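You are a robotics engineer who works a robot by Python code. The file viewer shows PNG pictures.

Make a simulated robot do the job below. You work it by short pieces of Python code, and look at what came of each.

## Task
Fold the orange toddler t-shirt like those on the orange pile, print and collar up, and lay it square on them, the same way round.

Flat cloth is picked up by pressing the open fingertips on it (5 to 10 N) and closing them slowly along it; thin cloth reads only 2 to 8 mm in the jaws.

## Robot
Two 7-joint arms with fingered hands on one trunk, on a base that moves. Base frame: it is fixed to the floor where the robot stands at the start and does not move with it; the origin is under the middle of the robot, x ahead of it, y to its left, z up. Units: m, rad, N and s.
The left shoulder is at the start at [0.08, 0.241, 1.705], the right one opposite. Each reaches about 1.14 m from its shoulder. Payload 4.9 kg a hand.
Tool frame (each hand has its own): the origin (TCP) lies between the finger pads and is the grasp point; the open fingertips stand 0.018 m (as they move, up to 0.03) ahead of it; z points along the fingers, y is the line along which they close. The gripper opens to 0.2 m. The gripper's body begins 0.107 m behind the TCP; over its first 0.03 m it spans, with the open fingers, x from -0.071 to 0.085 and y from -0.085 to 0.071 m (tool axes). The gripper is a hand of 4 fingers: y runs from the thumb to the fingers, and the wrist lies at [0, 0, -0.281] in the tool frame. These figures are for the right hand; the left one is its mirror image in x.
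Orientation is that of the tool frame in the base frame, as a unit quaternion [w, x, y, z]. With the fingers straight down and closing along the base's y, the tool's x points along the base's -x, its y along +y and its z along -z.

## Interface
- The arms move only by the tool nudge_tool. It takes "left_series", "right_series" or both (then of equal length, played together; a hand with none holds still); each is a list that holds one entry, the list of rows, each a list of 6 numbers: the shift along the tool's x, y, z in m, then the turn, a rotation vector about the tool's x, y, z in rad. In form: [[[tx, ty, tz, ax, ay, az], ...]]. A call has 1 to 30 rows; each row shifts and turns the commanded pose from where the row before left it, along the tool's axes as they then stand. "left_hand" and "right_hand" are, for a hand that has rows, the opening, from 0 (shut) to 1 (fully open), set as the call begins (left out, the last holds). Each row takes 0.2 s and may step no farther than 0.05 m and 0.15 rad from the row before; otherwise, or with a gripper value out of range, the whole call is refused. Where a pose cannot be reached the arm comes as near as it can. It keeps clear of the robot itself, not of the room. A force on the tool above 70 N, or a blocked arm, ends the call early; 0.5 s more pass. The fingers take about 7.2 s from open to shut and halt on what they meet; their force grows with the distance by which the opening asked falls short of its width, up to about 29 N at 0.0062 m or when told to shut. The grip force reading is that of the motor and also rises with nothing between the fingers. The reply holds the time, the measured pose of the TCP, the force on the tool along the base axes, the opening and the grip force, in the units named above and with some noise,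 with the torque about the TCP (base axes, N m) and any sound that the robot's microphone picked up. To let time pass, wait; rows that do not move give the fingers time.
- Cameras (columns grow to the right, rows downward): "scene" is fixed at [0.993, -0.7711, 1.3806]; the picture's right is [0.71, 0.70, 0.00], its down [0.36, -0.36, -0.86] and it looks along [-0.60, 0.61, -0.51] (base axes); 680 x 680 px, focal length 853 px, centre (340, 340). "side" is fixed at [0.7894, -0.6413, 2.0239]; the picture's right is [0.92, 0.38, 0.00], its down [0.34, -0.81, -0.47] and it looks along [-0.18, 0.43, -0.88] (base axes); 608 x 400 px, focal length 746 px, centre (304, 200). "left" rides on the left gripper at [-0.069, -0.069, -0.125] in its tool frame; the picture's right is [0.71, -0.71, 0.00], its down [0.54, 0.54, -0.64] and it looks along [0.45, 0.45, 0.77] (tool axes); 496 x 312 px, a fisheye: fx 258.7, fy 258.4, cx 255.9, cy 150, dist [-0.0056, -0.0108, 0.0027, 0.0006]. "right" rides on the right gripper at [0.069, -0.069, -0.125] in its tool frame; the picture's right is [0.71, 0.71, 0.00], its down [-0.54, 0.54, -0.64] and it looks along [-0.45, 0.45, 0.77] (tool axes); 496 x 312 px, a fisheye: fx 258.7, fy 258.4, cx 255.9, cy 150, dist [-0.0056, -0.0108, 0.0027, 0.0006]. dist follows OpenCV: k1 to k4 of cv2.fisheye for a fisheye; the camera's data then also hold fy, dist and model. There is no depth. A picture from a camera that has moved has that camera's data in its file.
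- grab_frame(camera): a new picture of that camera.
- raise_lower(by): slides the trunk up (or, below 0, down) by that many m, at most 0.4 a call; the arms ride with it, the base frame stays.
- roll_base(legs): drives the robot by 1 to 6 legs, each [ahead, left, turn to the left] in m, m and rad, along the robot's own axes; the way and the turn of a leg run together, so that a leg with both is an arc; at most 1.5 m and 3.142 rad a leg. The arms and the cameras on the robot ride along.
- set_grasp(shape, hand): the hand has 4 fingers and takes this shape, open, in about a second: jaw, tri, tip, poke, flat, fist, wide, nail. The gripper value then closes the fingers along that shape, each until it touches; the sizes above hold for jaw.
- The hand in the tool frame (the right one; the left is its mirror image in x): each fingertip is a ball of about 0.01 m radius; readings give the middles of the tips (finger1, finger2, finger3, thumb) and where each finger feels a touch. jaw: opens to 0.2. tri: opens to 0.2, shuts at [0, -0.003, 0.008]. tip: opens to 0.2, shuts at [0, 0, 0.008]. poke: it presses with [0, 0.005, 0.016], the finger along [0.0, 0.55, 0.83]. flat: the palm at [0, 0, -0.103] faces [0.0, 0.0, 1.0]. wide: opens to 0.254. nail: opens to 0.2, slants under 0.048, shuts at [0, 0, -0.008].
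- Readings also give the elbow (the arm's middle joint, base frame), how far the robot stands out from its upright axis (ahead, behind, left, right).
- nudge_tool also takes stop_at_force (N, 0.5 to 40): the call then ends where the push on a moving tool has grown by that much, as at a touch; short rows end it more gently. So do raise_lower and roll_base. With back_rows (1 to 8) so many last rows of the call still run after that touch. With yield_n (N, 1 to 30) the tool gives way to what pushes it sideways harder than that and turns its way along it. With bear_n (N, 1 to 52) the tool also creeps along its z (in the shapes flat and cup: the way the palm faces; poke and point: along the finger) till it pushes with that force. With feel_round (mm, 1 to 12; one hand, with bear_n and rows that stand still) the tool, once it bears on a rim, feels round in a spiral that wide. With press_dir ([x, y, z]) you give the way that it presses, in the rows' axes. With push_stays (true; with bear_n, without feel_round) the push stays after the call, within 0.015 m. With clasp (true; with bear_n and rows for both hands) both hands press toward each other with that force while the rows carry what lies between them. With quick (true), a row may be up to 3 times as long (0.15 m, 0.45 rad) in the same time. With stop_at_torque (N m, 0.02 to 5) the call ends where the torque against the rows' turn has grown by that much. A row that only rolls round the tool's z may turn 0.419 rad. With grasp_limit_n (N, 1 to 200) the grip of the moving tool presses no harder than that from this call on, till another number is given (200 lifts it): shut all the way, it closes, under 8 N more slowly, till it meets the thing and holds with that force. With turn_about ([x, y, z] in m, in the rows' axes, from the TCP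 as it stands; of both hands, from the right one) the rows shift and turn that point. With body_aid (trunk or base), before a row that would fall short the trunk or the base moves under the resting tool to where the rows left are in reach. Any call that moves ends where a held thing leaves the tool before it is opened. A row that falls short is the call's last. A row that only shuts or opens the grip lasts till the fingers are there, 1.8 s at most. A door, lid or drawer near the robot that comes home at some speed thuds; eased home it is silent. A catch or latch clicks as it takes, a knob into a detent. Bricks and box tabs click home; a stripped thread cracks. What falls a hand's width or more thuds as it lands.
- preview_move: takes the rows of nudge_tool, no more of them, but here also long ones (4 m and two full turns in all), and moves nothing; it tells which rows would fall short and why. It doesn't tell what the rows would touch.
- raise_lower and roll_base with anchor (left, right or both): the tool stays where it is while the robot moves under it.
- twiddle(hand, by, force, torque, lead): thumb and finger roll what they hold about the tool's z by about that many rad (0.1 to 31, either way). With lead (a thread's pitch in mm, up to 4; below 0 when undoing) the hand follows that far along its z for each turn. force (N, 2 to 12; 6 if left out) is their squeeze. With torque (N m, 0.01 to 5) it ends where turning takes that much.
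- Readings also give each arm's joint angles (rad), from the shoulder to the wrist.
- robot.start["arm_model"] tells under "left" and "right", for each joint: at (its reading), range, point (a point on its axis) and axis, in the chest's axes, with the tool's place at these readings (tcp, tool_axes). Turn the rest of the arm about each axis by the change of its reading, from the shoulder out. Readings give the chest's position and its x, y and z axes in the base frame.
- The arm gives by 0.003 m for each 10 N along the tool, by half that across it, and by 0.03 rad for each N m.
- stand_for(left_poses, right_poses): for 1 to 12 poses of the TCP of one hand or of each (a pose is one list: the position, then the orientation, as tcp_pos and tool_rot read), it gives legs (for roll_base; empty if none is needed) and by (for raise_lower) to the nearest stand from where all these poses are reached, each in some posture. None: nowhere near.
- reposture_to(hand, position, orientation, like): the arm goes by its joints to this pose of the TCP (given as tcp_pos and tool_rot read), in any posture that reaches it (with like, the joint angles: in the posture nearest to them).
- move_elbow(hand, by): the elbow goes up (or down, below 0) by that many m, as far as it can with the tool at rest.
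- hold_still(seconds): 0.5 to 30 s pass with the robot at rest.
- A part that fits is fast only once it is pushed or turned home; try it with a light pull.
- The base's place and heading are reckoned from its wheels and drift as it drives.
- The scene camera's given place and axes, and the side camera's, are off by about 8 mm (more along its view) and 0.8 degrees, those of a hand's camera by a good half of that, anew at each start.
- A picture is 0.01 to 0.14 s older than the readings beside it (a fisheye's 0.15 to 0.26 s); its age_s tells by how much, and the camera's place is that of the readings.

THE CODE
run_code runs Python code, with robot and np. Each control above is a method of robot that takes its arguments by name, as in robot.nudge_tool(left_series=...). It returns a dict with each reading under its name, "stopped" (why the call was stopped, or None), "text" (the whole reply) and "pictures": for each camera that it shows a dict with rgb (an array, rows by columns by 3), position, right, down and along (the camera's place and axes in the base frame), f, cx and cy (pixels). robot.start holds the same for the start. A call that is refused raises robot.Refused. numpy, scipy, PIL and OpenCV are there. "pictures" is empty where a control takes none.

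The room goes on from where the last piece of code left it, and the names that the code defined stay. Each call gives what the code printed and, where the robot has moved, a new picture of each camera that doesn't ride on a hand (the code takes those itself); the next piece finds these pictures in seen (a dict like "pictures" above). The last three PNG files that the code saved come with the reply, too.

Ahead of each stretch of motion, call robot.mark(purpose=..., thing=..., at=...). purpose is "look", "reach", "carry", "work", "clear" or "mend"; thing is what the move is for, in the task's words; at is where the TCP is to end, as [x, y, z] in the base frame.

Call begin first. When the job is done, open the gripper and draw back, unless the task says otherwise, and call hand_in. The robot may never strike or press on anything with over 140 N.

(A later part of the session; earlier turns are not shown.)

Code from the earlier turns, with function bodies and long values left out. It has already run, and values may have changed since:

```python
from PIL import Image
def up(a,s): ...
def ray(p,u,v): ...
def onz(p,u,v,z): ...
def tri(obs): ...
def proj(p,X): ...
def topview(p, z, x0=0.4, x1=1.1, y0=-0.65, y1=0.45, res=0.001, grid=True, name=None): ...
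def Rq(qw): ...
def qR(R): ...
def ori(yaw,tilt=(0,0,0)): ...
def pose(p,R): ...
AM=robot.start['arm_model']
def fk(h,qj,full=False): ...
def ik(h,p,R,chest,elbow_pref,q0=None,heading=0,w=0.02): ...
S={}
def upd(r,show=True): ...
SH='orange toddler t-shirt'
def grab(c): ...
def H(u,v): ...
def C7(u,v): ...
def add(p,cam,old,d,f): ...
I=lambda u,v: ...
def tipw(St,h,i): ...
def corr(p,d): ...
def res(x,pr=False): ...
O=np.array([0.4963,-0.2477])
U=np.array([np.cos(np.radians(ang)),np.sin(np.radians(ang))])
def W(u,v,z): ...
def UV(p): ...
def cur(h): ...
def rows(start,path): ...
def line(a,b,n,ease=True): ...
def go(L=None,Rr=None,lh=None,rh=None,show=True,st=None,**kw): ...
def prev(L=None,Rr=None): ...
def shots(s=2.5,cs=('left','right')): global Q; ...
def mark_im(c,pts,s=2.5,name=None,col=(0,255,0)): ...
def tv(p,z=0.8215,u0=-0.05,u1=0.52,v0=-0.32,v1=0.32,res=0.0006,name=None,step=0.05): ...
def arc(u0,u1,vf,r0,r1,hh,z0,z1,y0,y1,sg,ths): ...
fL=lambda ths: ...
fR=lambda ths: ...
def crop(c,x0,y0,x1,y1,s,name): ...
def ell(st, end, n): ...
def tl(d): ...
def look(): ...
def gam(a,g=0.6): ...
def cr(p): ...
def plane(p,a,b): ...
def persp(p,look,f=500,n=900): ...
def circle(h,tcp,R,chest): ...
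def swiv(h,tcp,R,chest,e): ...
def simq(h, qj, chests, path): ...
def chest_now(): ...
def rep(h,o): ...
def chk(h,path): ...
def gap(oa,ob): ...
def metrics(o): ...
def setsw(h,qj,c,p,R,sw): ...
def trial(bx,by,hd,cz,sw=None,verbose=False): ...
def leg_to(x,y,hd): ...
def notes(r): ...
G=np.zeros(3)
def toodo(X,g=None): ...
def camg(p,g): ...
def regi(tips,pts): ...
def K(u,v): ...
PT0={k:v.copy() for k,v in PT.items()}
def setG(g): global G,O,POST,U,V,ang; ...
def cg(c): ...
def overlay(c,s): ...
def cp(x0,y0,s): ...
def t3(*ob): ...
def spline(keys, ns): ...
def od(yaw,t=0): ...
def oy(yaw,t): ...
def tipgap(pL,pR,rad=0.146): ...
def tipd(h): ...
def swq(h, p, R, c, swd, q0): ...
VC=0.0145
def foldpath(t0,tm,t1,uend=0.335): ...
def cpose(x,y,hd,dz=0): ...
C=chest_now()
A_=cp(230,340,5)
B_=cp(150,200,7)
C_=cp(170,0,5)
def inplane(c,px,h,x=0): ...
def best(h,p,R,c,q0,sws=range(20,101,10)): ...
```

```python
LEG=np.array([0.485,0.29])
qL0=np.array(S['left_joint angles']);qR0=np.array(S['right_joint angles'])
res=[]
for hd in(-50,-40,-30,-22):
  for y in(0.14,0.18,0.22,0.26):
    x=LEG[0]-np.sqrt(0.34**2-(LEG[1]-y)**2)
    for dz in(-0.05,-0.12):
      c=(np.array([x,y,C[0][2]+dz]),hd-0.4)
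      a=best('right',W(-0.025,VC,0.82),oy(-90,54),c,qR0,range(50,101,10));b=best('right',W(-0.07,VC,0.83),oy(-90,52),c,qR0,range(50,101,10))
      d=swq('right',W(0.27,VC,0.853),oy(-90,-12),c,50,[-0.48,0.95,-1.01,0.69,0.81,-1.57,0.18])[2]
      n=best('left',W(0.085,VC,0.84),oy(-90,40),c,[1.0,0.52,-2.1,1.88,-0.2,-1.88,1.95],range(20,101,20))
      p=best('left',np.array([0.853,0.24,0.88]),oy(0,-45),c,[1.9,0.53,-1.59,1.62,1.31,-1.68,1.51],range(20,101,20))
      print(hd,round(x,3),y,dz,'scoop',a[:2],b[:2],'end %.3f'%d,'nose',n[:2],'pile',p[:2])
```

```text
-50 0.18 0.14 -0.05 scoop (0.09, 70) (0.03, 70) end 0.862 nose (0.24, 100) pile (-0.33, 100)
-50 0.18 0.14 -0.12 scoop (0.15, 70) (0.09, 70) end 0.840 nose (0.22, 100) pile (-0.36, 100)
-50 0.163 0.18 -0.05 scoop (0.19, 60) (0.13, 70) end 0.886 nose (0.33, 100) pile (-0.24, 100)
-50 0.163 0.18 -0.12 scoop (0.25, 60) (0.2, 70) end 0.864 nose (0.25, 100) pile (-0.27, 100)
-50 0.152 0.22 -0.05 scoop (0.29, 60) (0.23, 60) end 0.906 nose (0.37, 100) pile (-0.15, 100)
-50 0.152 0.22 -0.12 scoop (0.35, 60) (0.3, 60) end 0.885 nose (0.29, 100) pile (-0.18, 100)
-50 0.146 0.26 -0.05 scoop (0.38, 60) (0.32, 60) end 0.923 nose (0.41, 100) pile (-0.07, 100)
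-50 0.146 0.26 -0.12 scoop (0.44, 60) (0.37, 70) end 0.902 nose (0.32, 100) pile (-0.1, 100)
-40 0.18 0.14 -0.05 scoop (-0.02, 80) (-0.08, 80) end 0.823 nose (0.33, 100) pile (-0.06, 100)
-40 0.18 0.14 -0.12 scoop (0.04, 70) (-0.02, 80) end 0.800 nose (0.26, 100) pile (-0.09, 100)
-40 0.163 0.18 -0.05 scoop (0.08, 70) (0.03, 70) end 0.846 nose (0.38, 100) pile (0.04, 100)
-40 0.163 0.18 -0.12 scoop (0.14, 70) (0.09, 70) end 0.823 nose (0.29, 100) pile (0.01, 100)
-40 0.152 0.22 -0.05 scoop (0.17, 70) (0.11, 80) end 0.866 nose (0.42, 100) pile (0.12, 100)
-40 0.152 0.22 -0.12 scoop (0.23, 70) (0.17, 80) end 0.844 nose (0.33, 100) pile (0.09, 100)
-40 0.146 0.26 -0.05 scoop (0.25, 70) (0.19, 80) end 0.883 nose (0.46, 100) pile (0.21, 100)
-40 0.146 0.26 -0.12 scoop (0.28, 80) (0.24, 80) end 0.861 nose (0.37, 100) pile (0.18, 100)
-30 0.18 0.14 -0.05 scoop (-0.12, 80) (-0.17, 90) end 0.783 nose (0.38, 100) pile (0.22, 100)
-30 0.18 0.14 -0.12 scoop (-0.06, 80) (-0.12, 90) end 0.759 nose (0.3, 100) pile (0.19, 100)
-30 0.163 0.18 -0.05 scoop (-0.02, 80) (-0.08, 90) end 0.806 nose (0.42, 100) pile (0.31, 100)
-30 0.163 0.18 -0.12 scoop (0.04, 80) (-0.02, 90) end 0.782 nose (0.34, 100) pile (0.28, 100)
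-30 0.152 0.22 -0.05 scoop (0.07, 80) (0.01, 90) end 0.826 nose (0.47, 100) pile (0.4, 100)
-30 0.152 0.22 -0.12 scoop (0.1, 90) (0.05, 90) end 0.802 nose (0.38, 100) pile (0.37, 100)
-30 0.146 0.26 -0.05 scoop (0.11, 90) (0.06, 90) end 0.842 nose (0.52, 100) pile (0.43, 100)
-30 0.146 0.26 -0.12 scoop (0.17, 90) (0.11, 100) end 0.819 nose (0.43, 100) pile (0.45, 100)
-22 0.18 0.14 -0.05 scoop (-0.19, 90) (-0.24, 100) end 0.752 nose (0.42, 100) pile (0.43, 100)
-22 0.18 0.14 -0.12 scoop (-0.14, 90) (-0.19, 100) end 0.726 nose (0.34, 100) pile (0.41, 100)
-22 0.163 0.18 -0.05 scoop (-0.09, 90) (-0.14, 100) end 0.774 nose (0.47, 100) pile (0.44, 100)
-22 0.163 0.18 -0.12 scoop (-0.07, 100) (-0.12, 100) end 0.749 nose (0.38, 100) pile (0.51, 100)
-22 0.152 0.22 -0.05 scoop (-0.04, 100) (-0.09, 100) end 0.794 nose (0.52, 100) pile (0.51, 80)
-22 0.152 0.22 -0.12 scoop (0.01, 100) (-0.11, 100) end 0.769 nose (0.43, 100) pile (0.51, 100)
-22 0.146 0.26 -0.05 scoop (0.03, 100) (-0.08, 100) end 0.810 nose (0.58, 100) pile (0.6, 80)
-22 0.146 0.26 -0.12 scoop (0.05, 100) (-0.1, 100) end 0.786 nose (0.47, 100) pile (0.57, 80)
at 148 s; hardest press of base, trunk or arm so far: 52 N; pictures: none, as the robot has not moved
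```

```python
def hand_from_thumb(u,z,D,t,v=VC,yaw=-90):
    R=oy(yaw,t);return (W(u,v,z)-R.apply([0,-D/2,0.008]),R)
c1=(np.array([0.155,0.21,C[0][2]]),-36.4);c2=(c1[0]-[0,0,0.09],c1[1])
def lerpc(a,b,n): return [(a[0]*(1-t)+b[0]*t,a[1]*(1-t)+b[1]*t) for t in np.linspace(0,1,n)]
cs=lerpc(C,c1,15)+lerpc(c1,c2,6)
oR=simq('right',qR0,cs,[cur('right')]*21);rep('right',oR)
oL=simq('left',qL0,cs,[cur('left')]*21);rep('left',oL);print(gap(oL,oR))
D=0.115
sc=spline([cur('right'),hand_from_thumb(-0.105,0.778,D,52),hand_from_thumb(-0.047,0.775,D,54),hand_from_thumb(-0.064,0.808,D,54),hand_from_thumb(-0.064,0.82,0.02,50)],[6,4,4,6])
o2=simq('right',oR[-1][0],c2,sc);rep('right',o2)
k0,pp=foldpath(50,25,-12,0.28)
o3=simq('right',o2[-1][0],c2,[k0]+pp);rep('right',o3)
print(np.array([x[0] for x in o3[::3]]).round(2))
pk=line(cur('left'),(W(0.29,0.32,0.96),oy(-80,15)),6)
o4=simq('left',oL[-1][0],c2,pk);rep('left',o4);print(gap([o4[-1]]*len(o3),o3))
ap=spline([pk[-1],(W(0.12,0.1,0.92),oy(-88,35)),(W(0.085,VC,0.84),oy(-90,40))],[6,6])
o5=simq('left',o4[-1][0],c2,ap);rep('left',o5)
ca=spline([ap[-1],(W(0.16,VC,1.08),oy(-90,10)),(np.array([0.853,0.0,1.12]),oy(0,0)),(np.array([0.853,0.16,1.03]),oy(0,-25)),(np.array([0.853,0.24,0.88]),oy(0,-45))],[8,12,6,6])
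o6=simq('left',o5[-1][0],c2,ca);rep('left',o6);print(np.array([x[0] for x in o6[::3]]).round(2))
```

```text
right end q [ 1.34  1.39 -2.34  2.37  0.41 -0.78  0.85] elbow [-0.072 -0.437  1.29 ] post 0.410 min y -0.485 min z 1.205 |j6| 1.02 j4 2.19..2.37 j1 1.18..1.35 j3 2.56 j7 0.85 err 0.000
left end q [ 0.74  1.03 -1.53  1.89  0.86 -1.83  1.82] elbow [0.747 0.361 1.168] post 0.647 min y 0.361 min z 1.168 |j6| 1.83 j4 1.79..2.31 j1 0.74..1.61 j3 2.07 j7 1.84 err 0.000
0.434
right end q [ 1.59  1.12 -2.47  2.21  0.02 -0.49  0.79] elbow [-0.142 -0.35   1.173] post 0.424 min y -0.422 min z 1.139 |j6| 0.73 j4 2.12..2.35 j1 1.40..1.66 j3 2.51 j7 0.84 err 0.000
right end q [-0.02  1.34 -1.86  0.71  1.67 -1.42  0.11] elbow [ 0.451 -0.242  1.285] post 0.251 min y -0.468 min z 1.167 |j6| 1.42 j4 0.71..2.35 j1 -0.02..1.60 j3 2.48 j7 0.90 err 0.000
[[ 1.6   1.1  -2.48  2.18  0.01 -0.48  0.79]
 [ 1.45  1.2  -2.35  2.31  0.17 -0.66  0.83]
 [ 1.17  1.33 -2.09  2.34  0.5  -0.87  0.89]
 [ 0.91  1.46 -1.93  2.2   0.85 -0.96  0.88]
 [ 0.64  1.53 -1.86  1.89  1.2  -1.03  0.74]
 [ 0.34  1.49 -1.86  1.4   1.49 -1.17  0.47]
 [ 0.14  1.42 -1.87  1.04  1.61 -1.32  0.28]]
left end q [ 1.01  1.03 -1.64  2.09  0.8  -1.85  1.79] elbow [0.73  0.463 1.163] post 0.658 min y 0.373 min z 1.163 |j6| 1.85 j4 1.92..2.09 j1 0.77..1.01 j3 1.64 j7 1.82 err 0.000
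0.293
left end q [-0.02  0.96 -1.68  1.48  0.41 -1.85  2.17] elbow [0.623 0.106 1.137] post 0.389 min y 0.106 min z 1.137 |j6| 2.00 j4 1.48..2.10 j1 -0.02..0.88 j3 1.69 j7 2.17 err 0.000
left end q [ 1.42  0.17 -0.7   1.83  0.95 -1.87  1.82] elbow [0.456 0.418 0.961] post 0.389 min y 0.114 min z 0.961 |j6| 2.28 j4 1.56..2.06 j1 0.03..1.42 j3 1.63 j7 2.87 err 0.000
[[ 0.03  0.99 -1.63  1.56  0.47 -1.88  2.13]
 [ 0.12  1.08 -1.43  1.69  0.7  -1.96  2.01]
 [ 0.16  1.14 -1.24  1.65  0.9  -1.99  1.89]
 [ 0.19  1.14 -1.13  1.59  0.95 -2.03  2.03]
 [ 0.29  1.1  -1.04  1.6   0.94 -2.1   2.28]
 [ 0.42  1.04 -0.95  1.65  0.92 -2.17  2.52]
 [ 0.55  0.96 -0.86  1.72  0.89 -2.25  2.77]
 [ 0.74  0.81 -0.8   1.92  0.9  -2.23  2.78]
 [ 1.03  0.57 -0.79  2.06  0.89 -2.11  2.53]
 [ 1.24  0.36 -0.76  2.04  0.9  -2.    2.23]
 [ 1.38  0.21 -0.72  1.9   0.93 -1.91  1.92]]
at 148 s; hardest press of base, trunk or arm so far: 52 N; pictures: none, as the robot has not moved
```

```python
print('small table leg',onz(Q['scene'],197,405,0).round(2),onz(Q['side'],8,98,0).round(2))
Qold=dict(Q);Gold=G.copy()
lg=leg_to(0.155,0.21,-36);print(lg)
robot.mark(purpose='reach',thing=SH,at=cur('right')[0].tolist())
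r=upd(robot.roll_base(legs=[lg],anchor='both'));notes(r);print(S['robot x, y, heading'],chest_now())
shots(cs=())
Image.fromarray(overlay('scene',1.6)).save('a.png');Image.fromarray(overlay('side',2)).save('b.png')
Image.fromarray(np.vstack([overlay(c,2.2) for c in('left','right')])).save('c.png')
```

```text
small table leg [-0.72  0.35  0.  ] [-0.71  0.33  0.  ]
[-0.1503396056479881, 0.08665257164130019, 0.24468146928204138]
t 152.3 stopped None
  left [0.78, -0.0546, 0.957] yaw -82.1 z [ 0.21  0.03 -0.98] F [-0.7, -0.1, 0.5] w 0.1101 g 0.0 elb [0.731, 0.354, 1.224] q [0.775, 0.953, -1.644, 1.812, 0.745, -1.703, 1.796]
  right [0.4051, -0.2606, 0.8828] yaw -90.7 z [ 0.53 -0.01 -0.85] F [0.1, 0.9, 0.2] w 0.0387 g 0.1 elb [-0.076, -0.421, 1.312] q [1.361, 1.244, -2.447, 2.211, 0.278, -0.728, 0.822]
['hardest press of base, trunk or arm so far: 52 N']
[0.1568, 0.2048, -0.646] (array([0.1603, 0.2003, 1.4861]), -37.070432055293644)
at 152 s; hardest press of base, trunk or arm so far: 52 N; pictures: scene, side, a.png, b.png, c.png
```

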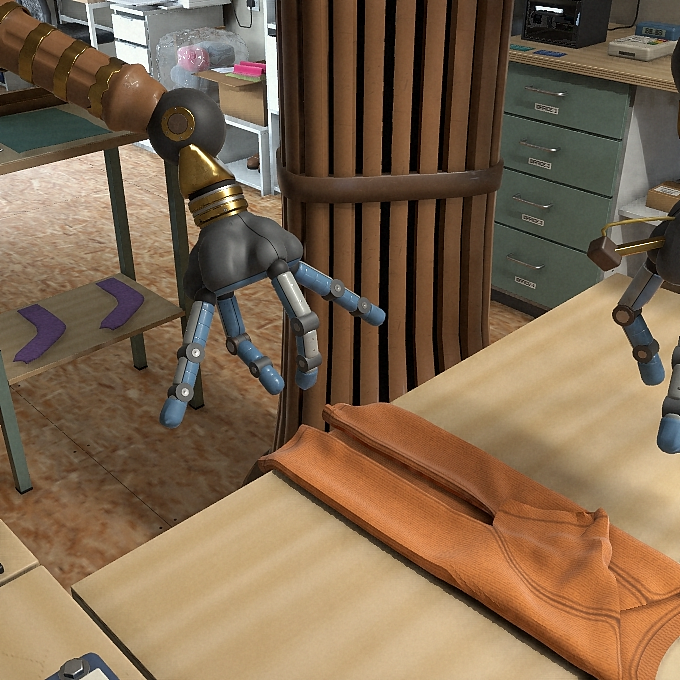

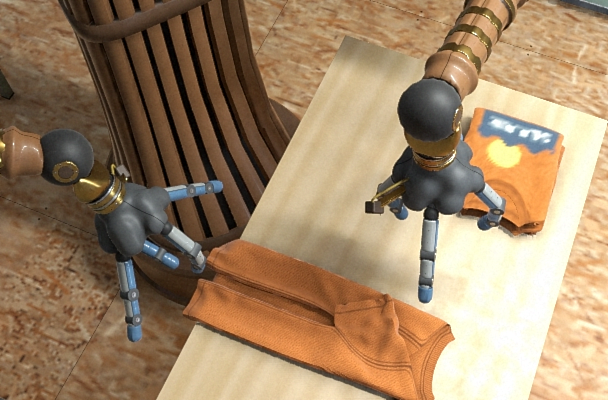

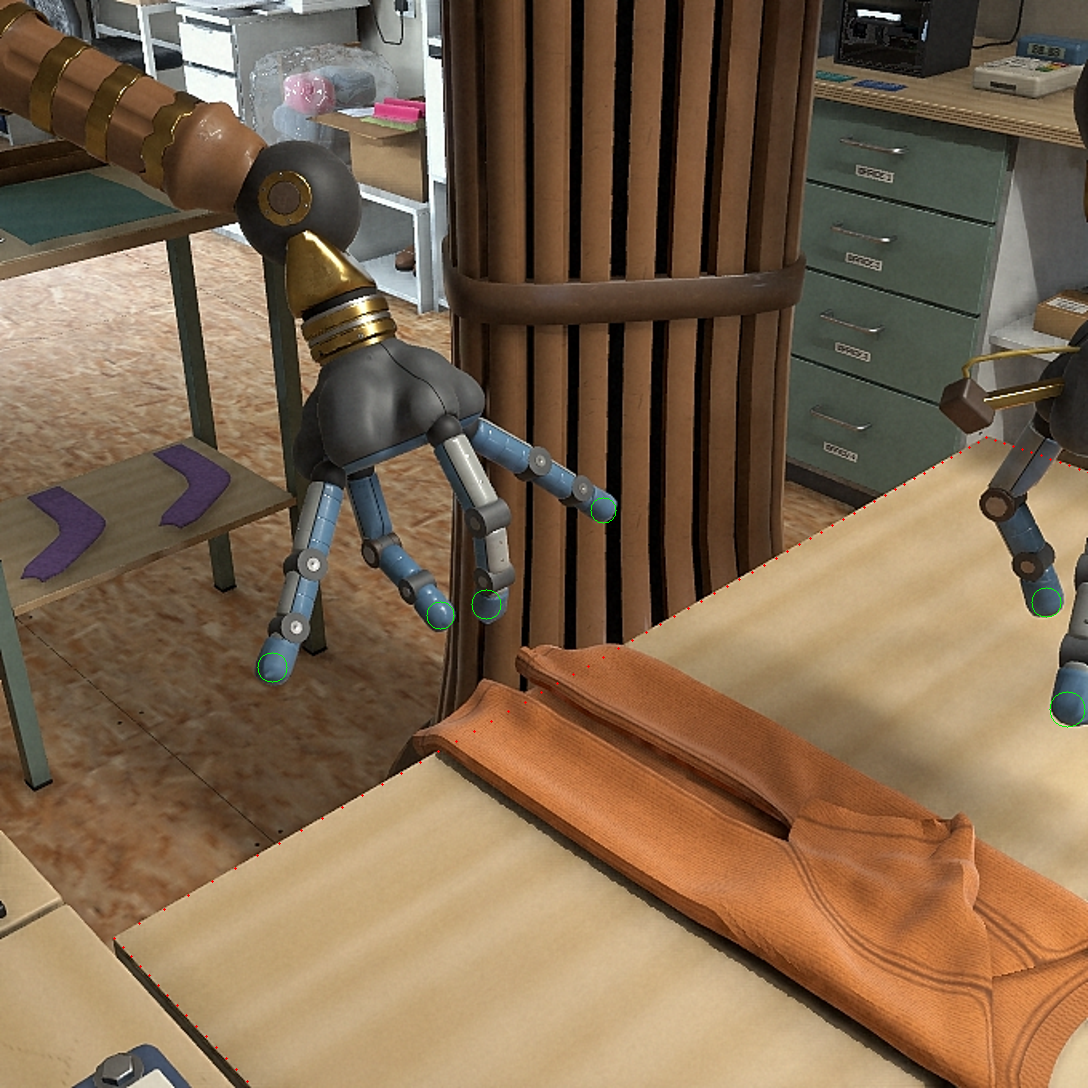

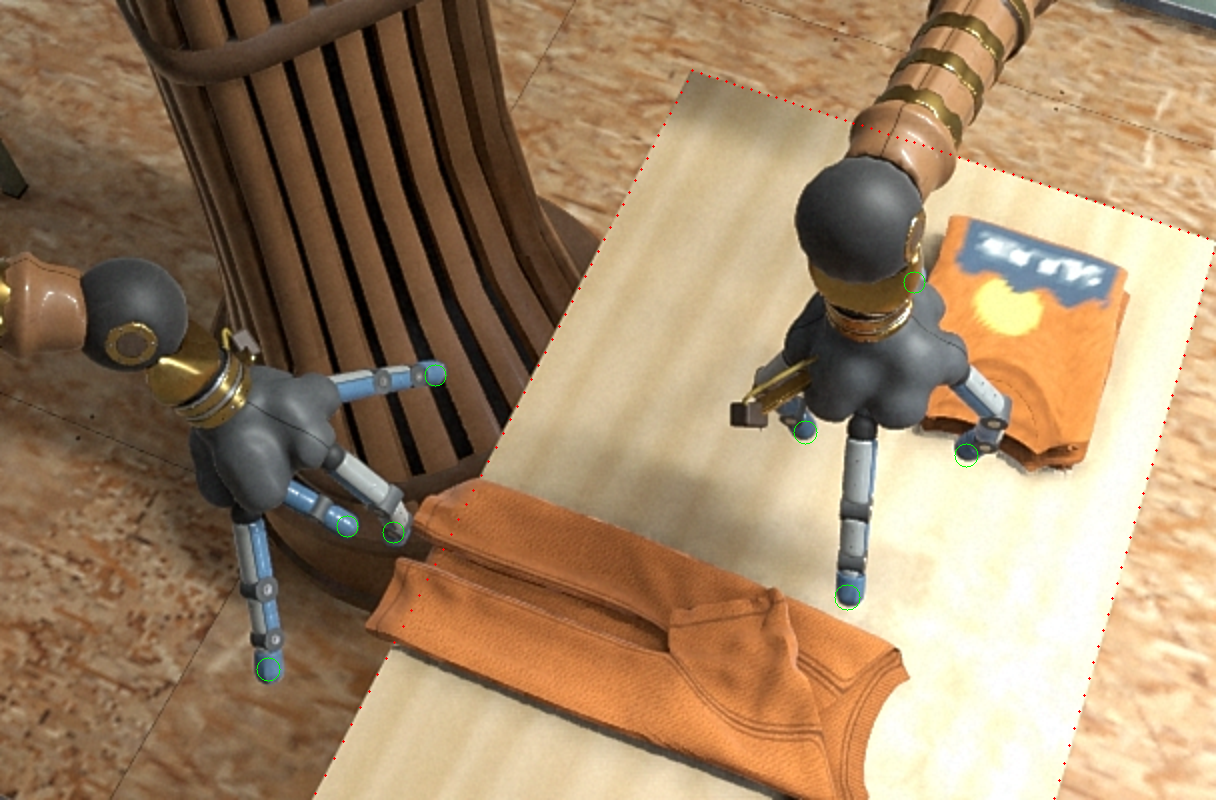

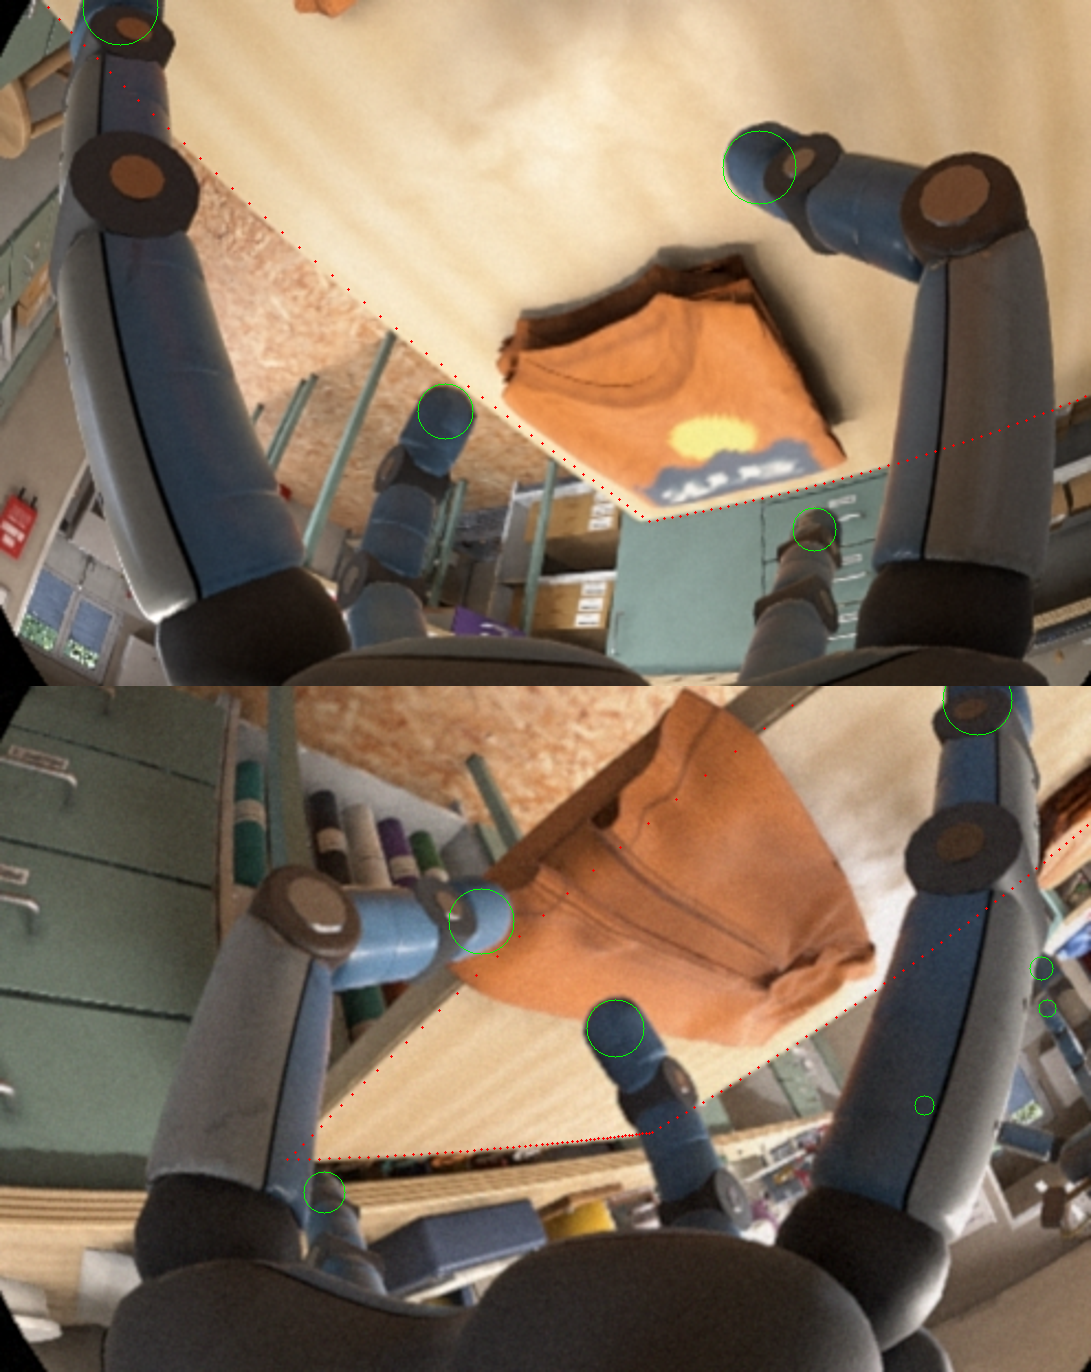

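```python
D=0.115
pre_=hand_from_thumb(-0.098,0.776,D,53)
robot.mark(purpose='reach',thing=SH,at=pre_[0].tolist())
r=upd(robot.raise_lower(by=-0.10,anchor='both'));notes(r);print(chest_now())
pR=spline([cur('right'),(W(-0.098,VC,0.862),oy(-90,44)),pre_],[5,6])
pL=line(cur('left'),(W(0.29,0.31,0.965),oy(-80,15)),11)
oR=chk('right',pR);oL=chk('left',pL)
t=robot.preview_move(left_series=[rows(cur('left'),pL)],right_series=[rows(cur('right'),pR)])['text'];print(t[:300])
if 'every row is in reach' in t:
    r=go(pL,pR,rh=(D-0.02)/0.2,lh=0.25);notes(r)
    shots(cs=());print(tipd('right'),[(UV(tipw(S,'right',i)),tipw(S,'right',i)[2].round(4)) for i in range(4)])
    crop('scene',180,300,430,560,4,'a.png');crop('side',110,170,290,350,6,'b.png');Image.fromarray(overlay('right',2.5)).save('c.png')
```

```text
t 154.3 stopped None
  left [0.7802, -0.0542, 0.9585] yaw -82.1 z [ 0.21  0.03 -0.98] F [-0.4, -1.0, 0.1] w 0.1101 g 0.0 elb [0.755, 0.347, 1.162] q [0.749, 1.038, -1.511, 1.922, 0.869, -1.857, 1.831]
  right [0.4054, -0.2601, 0.8838] yaw -90.7 z [ 0.53 -0.01 -0.85] F [-1.2, -0.3, 0.5] w 0.0387 g 0.1 elb [-0.078, -0.445, 1.284] q [1.351, 1.401, -2.328, 2.41, 0.415, -0.815, 0.855]
['hardest press of base, trunk or arm so far: 52 N']
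(array([0.1602, 0.2007, 1.387 ]), -37.070432055293644)
right end q [ 1.66  1.1  -2.51  2.21 -0.04 -0.44  0.78] elbow [-0.163 -0.334  1.154] post 0.408 min y -0.445 min z 1.154 |j6| 0.80 j4 2.21..2.40 j1 1.35..1.66 j3 2.51 j7 0.85 err 0.000
left end q [ 1.02  1.03 -1.62  2.12  0.82 -1.88  1.81] elbow [0.739 0.451 1.157] post 0.633 min y 0.344 min z 1.157 |j6| 1.88 j4 1.90..2.12 j1 0.74..1.02 j3 1.62 j7 1.83 err 0.000
every row is in reach
left fingertips at the last pose, as now bent (base frame): [[0.815, -0.087, 0.976], [0.857, 0.068, 0.972], [0.766, 0.2, 0.975], [0.734, 0.047, 0.939]]
right fingertips at the last pose, as now bent (base frame): [[0.423, -0.092, 0.834], [0.457, -0.238, 0.845], [0.424, -0.381, 
t 157.6 stopped None
  left [0.7936, 0.0573, 0.9628] yaw -80.2 z [ 0.26  0.04 -0.97] F [0.5, 0.0, 0.5] w 0.0499 g 0.1 elb [0.769, 0.46, 1.223] q [1.014, 1.211, -1.724, 2.135, 0.937, -1.73, 1.927]
  right [0.433, -0.2379, 0.8264] yaw -89.9 z [ 0.8 -0.  -0.6] F [-2.0, 1.3, 0.2] w 0.0938 g 0.2 elb [-0.165, -0.334, 1.152] q [1.665, 1.094, -2.515, 2.222, -0.054, -0.449, 0.775]
['hardest press of base, trunk or arm so far: 52 N']
0.1133 [(array([-0.0794,  0.1607]), np.float64(0.8348)), (array([-0.0285,  0.0143]), np.float64(0.867)), (array([-0.0784, -0.1284]), np.float64(0.8333)), (array([-0.0969,  0.015 ]), np.float64(0.7767))]
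at 158 s; hardest press of base, trunk or arm so far: 52 N; pictures: scene, side, a.png, b.png, c.png
```

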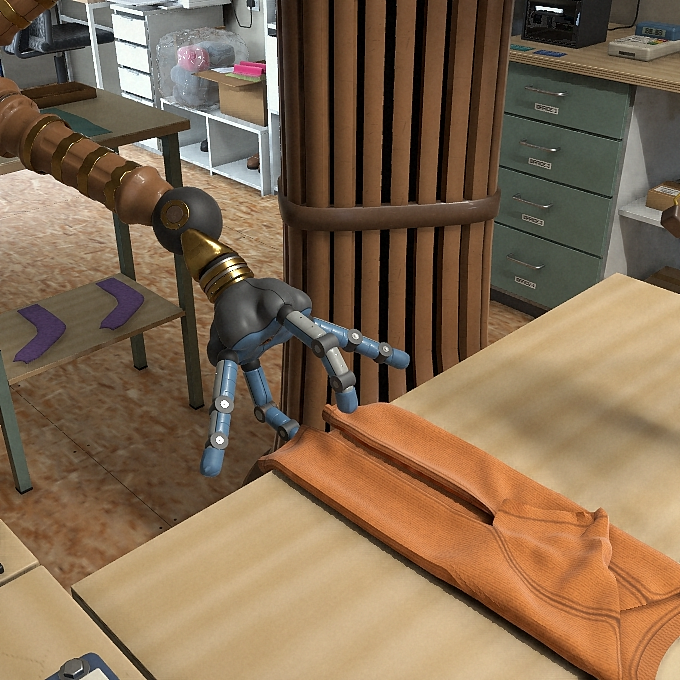

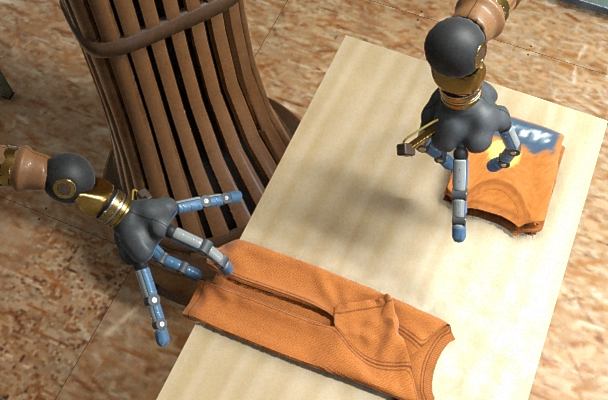

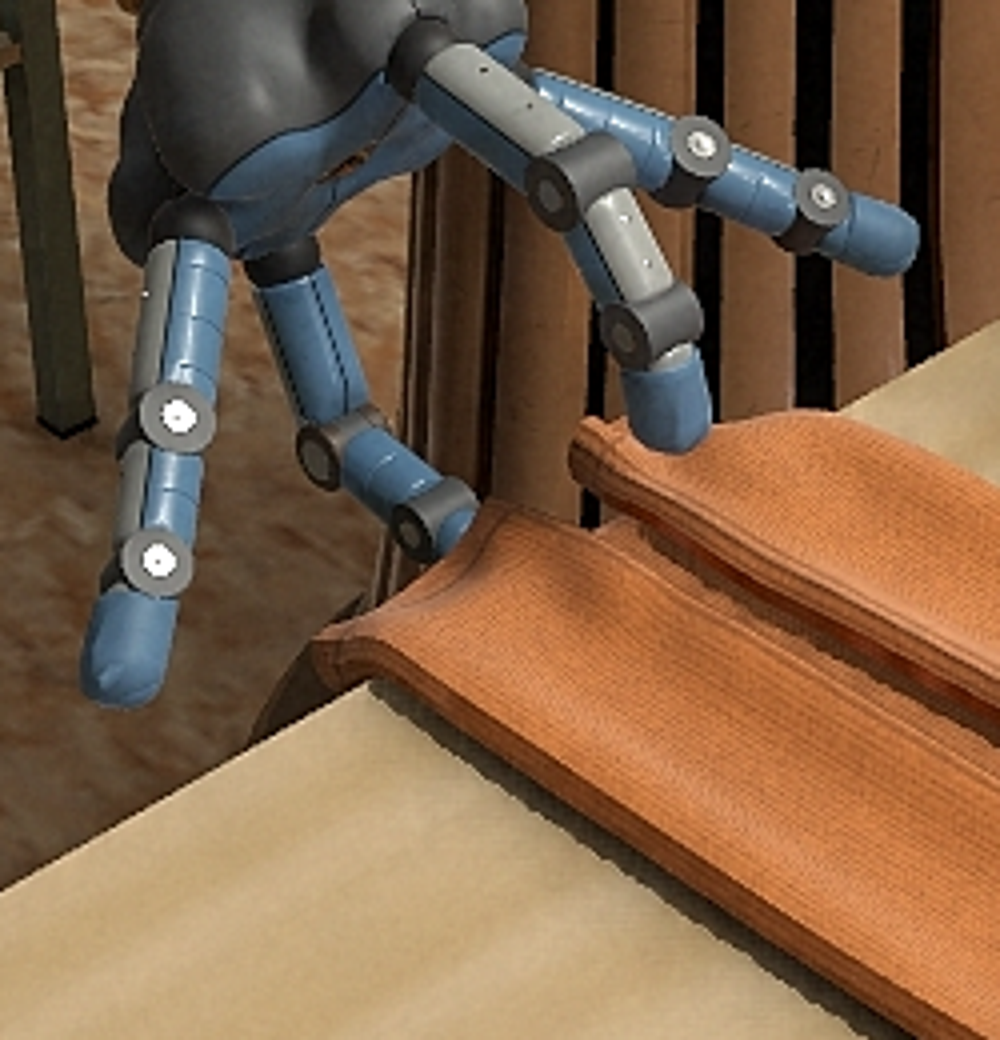

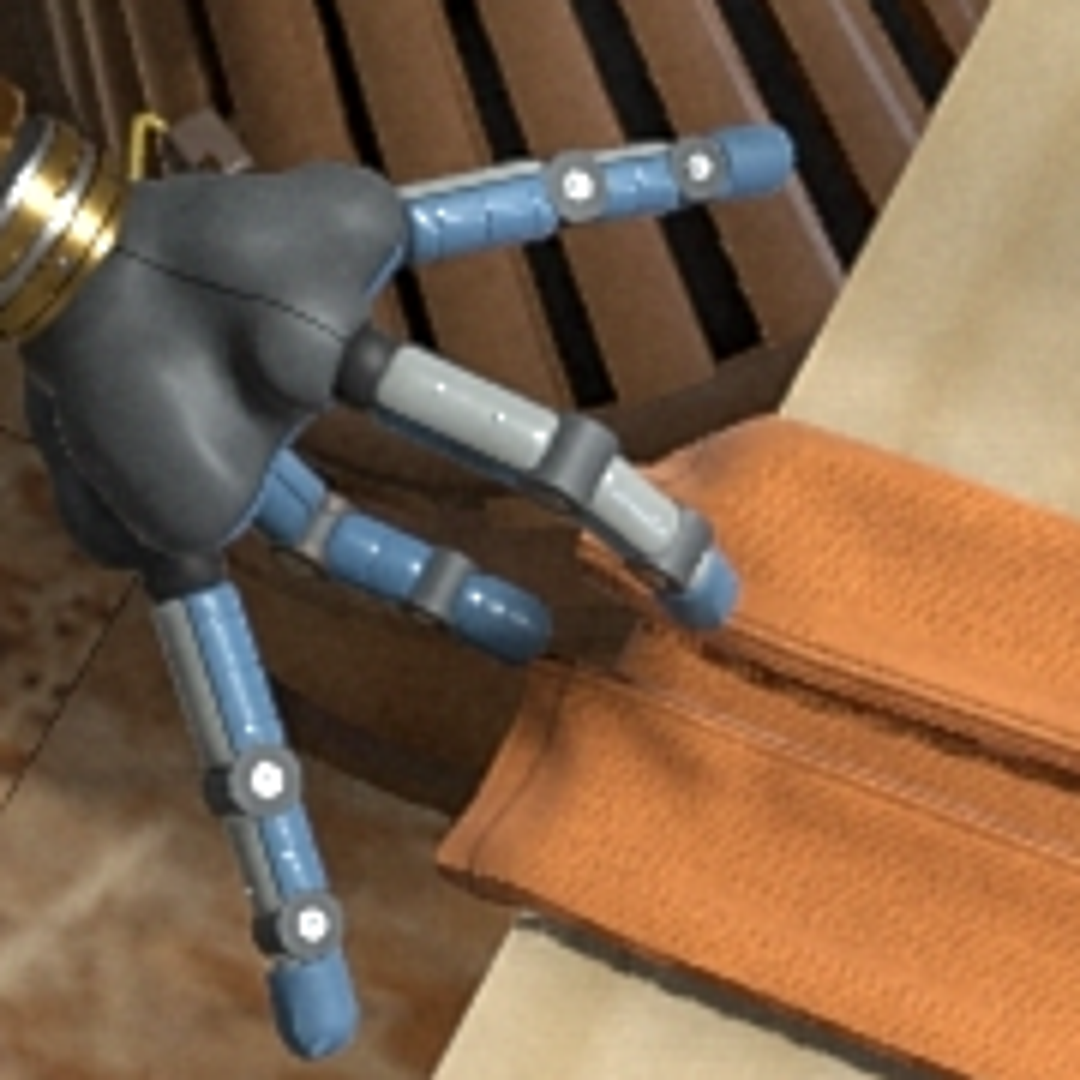

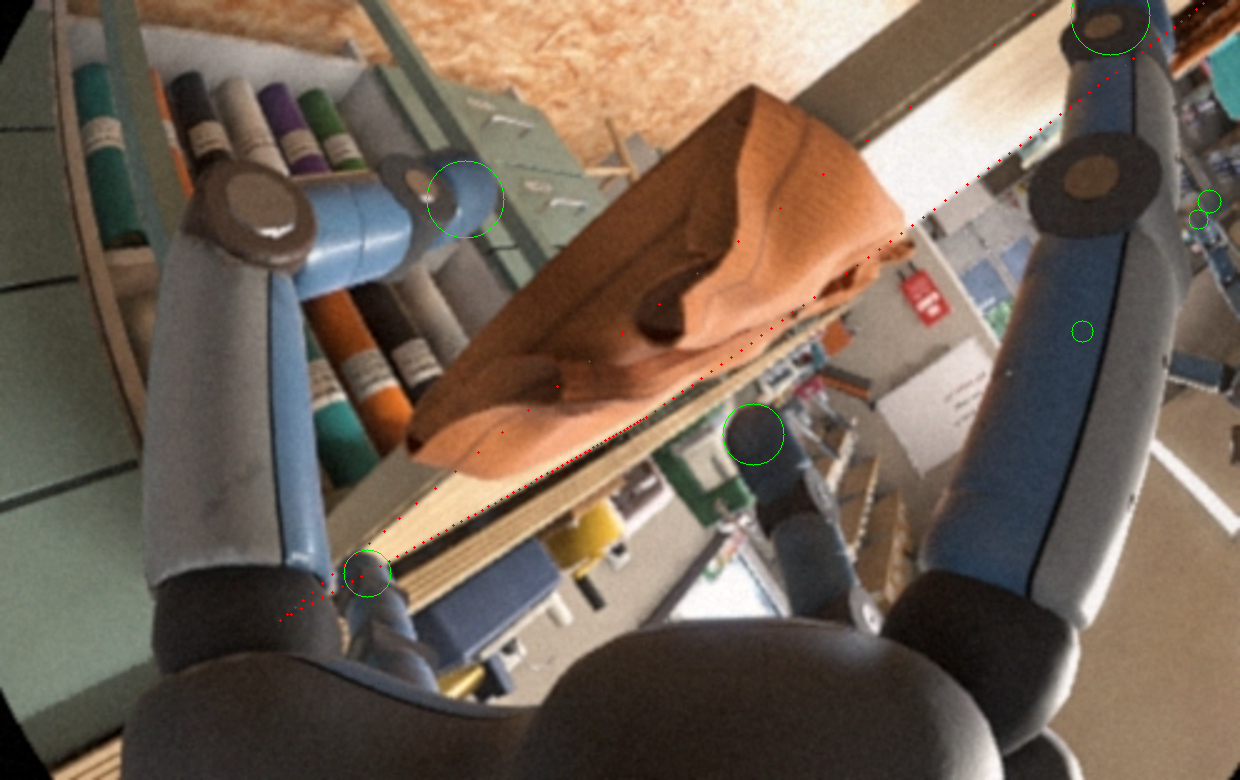

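```python
def uz(p,px):
    o,d=ray(p,*px);return np.array([(o[:2]-O)@U,o[2]]),np.array([d[:2]@U,d[2]]),(o,d)
def isect(a,b):
    s_=np.linalg.solve(np.c_[a[1],-b[1]],b[0]-a[0]);X=a[2][0]+a[2][1]*s_[0];Y=b[2][0]+b[2][1]*s_[1];return (a[0]+a[1]*s_[0]).round(4),UV(X)[1],UV(Y)[1]
print(UV(Q['right']['position']),Q['right']['position'])
for nm,p1,p0 in [('edge c',(560,252),(345,322)),('edge l',(650,170),(470,212)),('edge r',(480,332),(240,425)),('stitch',(600,283),(400,365)),('Lcorner',(750,85),(665,25)),('tab low',(855,50),(800,25)),('tab top',(930,95),(900,78))]:
    print(nm,isect(uz(Q['right'],H(*p1)),uz(Qold['right'],C_(*p0))))
print(t3((Q['right'],*H(750,85)),(Qold['right'],*C_(665,25))),t3((Q['right'],*H(563,363)),(Qold['right'],*C_(338,428))))
for px in[(855,50),(930,95),(370,478),(390,528)]:
    a=uz(Q['right'],H(*px));print(px,[round(float(a[0][1]+a[1][1]*(u-a[0][0])/a[1][0]),4) for u in(-0.043,-0.047)])
gam_=np.clip((Q['right']['rgb'][20:200,150:380]/255.)**0.6*255,0,255).astype(np.uint8);up(gam_,5).save('c.png')
```

```text
[-0.2207  0.0909] [ 0.2817775  -0.16156989  0.85165489]
Traceback (most recent call last):
  File "code77", line 7, in <module>
    print(nm,isect(uz(Q['right'],H(*p1)),uz(Qold['right'],C_(*p0))))
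                                 ~^^^^^
  File "code9", line 2, in H
    def H(u,v): return q(u,v)
                       ~^^^^^
TypeError: 'numpy.ndarray' object is not callable
at 158 s; hardest press of base, trunk or arm so far: 52 N; pictures: none, as the robot has not moved
```

```python
H=cp(0,0,2.5)
for nm,p1,p0 in [('edge c',(560,252),(345,322)),('edge l',(650,170),(470,212)),('edge r',(480,332),(240,425)),('stitch',(600,283),(400,365)),('Lcorner',(750,85),(665,25)),('tab low',(855,50),(800,25)),('tab top',(930,95),(900,78))]:
    print(nm,isect(uz(Q['right'],H(*p1)),uz(Qold['right'],C_(*p0))))
print(t3((Q['right'],*H(750,85)),(Qold['right'],*C_(665,25))),t3((Q['right'],*H(563,363)),(Qold['right'],*C_(338,428))))
for px in[(855,50),(930,95),(370,478),(390,528)]:
    a=uz(Q['right'],H(*px));print(px,[round(float(a[0][1]+a[1][1]*(u-a[0][0])/a[1][0]),4) for u in(-0.043,-0.047)])
gam_=np.clip((Q['right']['rgb'][20:200,150:380]/255.)**0.6*255,0,255).astype(np.uint8);up(gam_,5).save('c.png')
```

```text
edge c (array([-0.0608,  0.791 ]), np.float64(0.0104), np.float64(0.0059))
edge l (array([-0.0589,  0.7904]), np.float64(0.0462), np.float64(0.0376))
edge r (array([-0.0616,  0.792 ]), np.float64(-0.0287), np.float64(-0.024))
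stitch (array([-0.0564,  0.8048]), np.float64(0.0132), np.float64(0.0097))
Lcorner (array([-0.0646,  0.7927]), np.float64(0.0823), np.float64(0.0874))
tab low (array([-0.0478,  0.7975]), np.float64(0.1104), np.float64(0.1065))
tab top (array([-0.0455,  0.8191]), np.float64(0.1184), np.float64(0.1126))
(array([-0.0664,  0.0849,  0.7939]), [0.0025, 0.0025]) (array([-7.3e-02, -5.0e-04,  8.2e-01]), [0.0012, 0.0012])
(855, 50) [0.796, 0.7972]
(930, 95) [0.8186, 0.8194]
(370, 478) [0.7957, 0.797]
(390, 528) [0.8189, 0.8196]
at 158 s; hardest press of base, trunk or arm so far: 52 N; pictures: c.png
```

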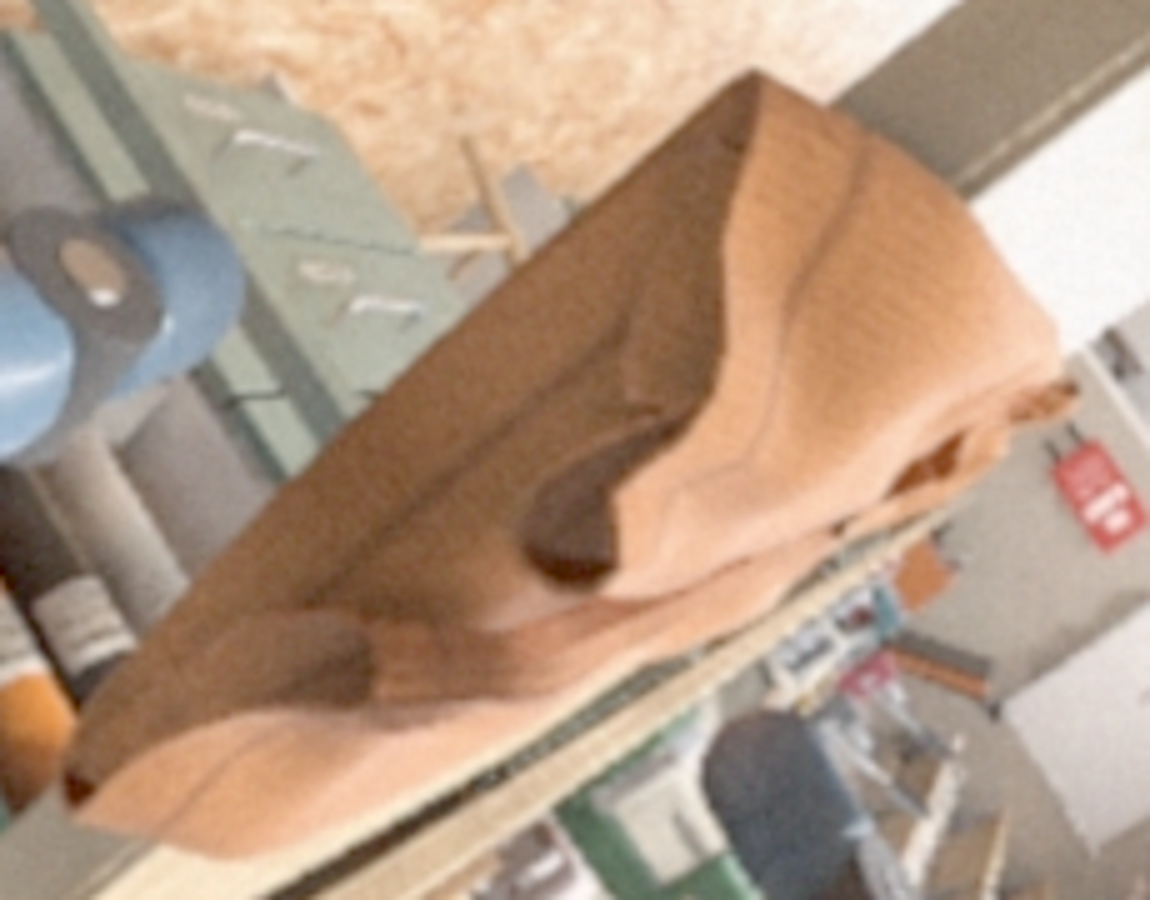

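```python
D=0.1133
ks=[cur('right')]+[hand_from_thumb(u,z,D,54) for u,z in[(-0.045,0.7752),(-0.053,0.782),(-0.060,0.793),(-0.0625,0.809)]]
pR=spline(ks,[5,2,2,3]);chk('right',pR)
robot.mark(purpose='reach',thing=SH,at=ks[-1][0].tolist())
r=go(None,pR[:5]+[pR[4]]+pR[5:]);notes(r)
def look2():
    shots(cs=());print(tipd('right'),[(UV(tipw(S,'right',i)).tolist(),float(tipw(S,'right',i)[2].round(4))) for i in range(4)])
    crop('scene',180,300,430,560,4,'a.png');crop('side',110,170,290,350,6,'b.png');up(np.clip((Q['right']['rgb'][0:230,120:420]/255.)**0.65*255,0,255).astype(np.uint8),4).save('c.png')
look2()
```

```text
right end q [ 1.58  1.09 -2.43  2.25  0.01 -0.51  0.79] elbow [-0.137 -0.353  1.155] post 0.426 min y -0.353 min z 1.130 |j6| 0.51 j4 2.15..2.25 j1 1.56..1.66 j3 2.51 j7 0.79 err 0.000
t 160.6 stopped None
  left [0.7936, 0.0572, 0.9631] yaw -80.2 z [ 0.26  0.04 -0.97] F [0.7, 0.6, -0.4] w 0.0499 g 0.0 elb [0.769, 0.46, 1.223] q [1.014, 1.211, -1.724, 2.136, 0.937, -1.731, 1.927]
  right [0.4662, -0.2377, 0.8595] yaw -90.1 z [ 0.81  0.   -0.59] F [-0.6, -0.1, -0.9] w 0.0938 g 0.0 elb [-0.14, -0.353, 1.153] q [1.592, 1.093, -2.436, 2.258, 0.007, -0.511, 0.782]
['hardest press of base, trunk or arm so far: 52 N']
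0.1133 [([-0.0467, 0.1609], 0.8683), ([0.0038, 0.0145], 0.901), ([-0.0451, -0.1282], 0.8656), ([-0.0626, 0.0154], 0.8092)]
at 161 s; hardest press of base, trunk or arm so far: 52 N; pictures: scene, side, a.png, b.png, c.png
```

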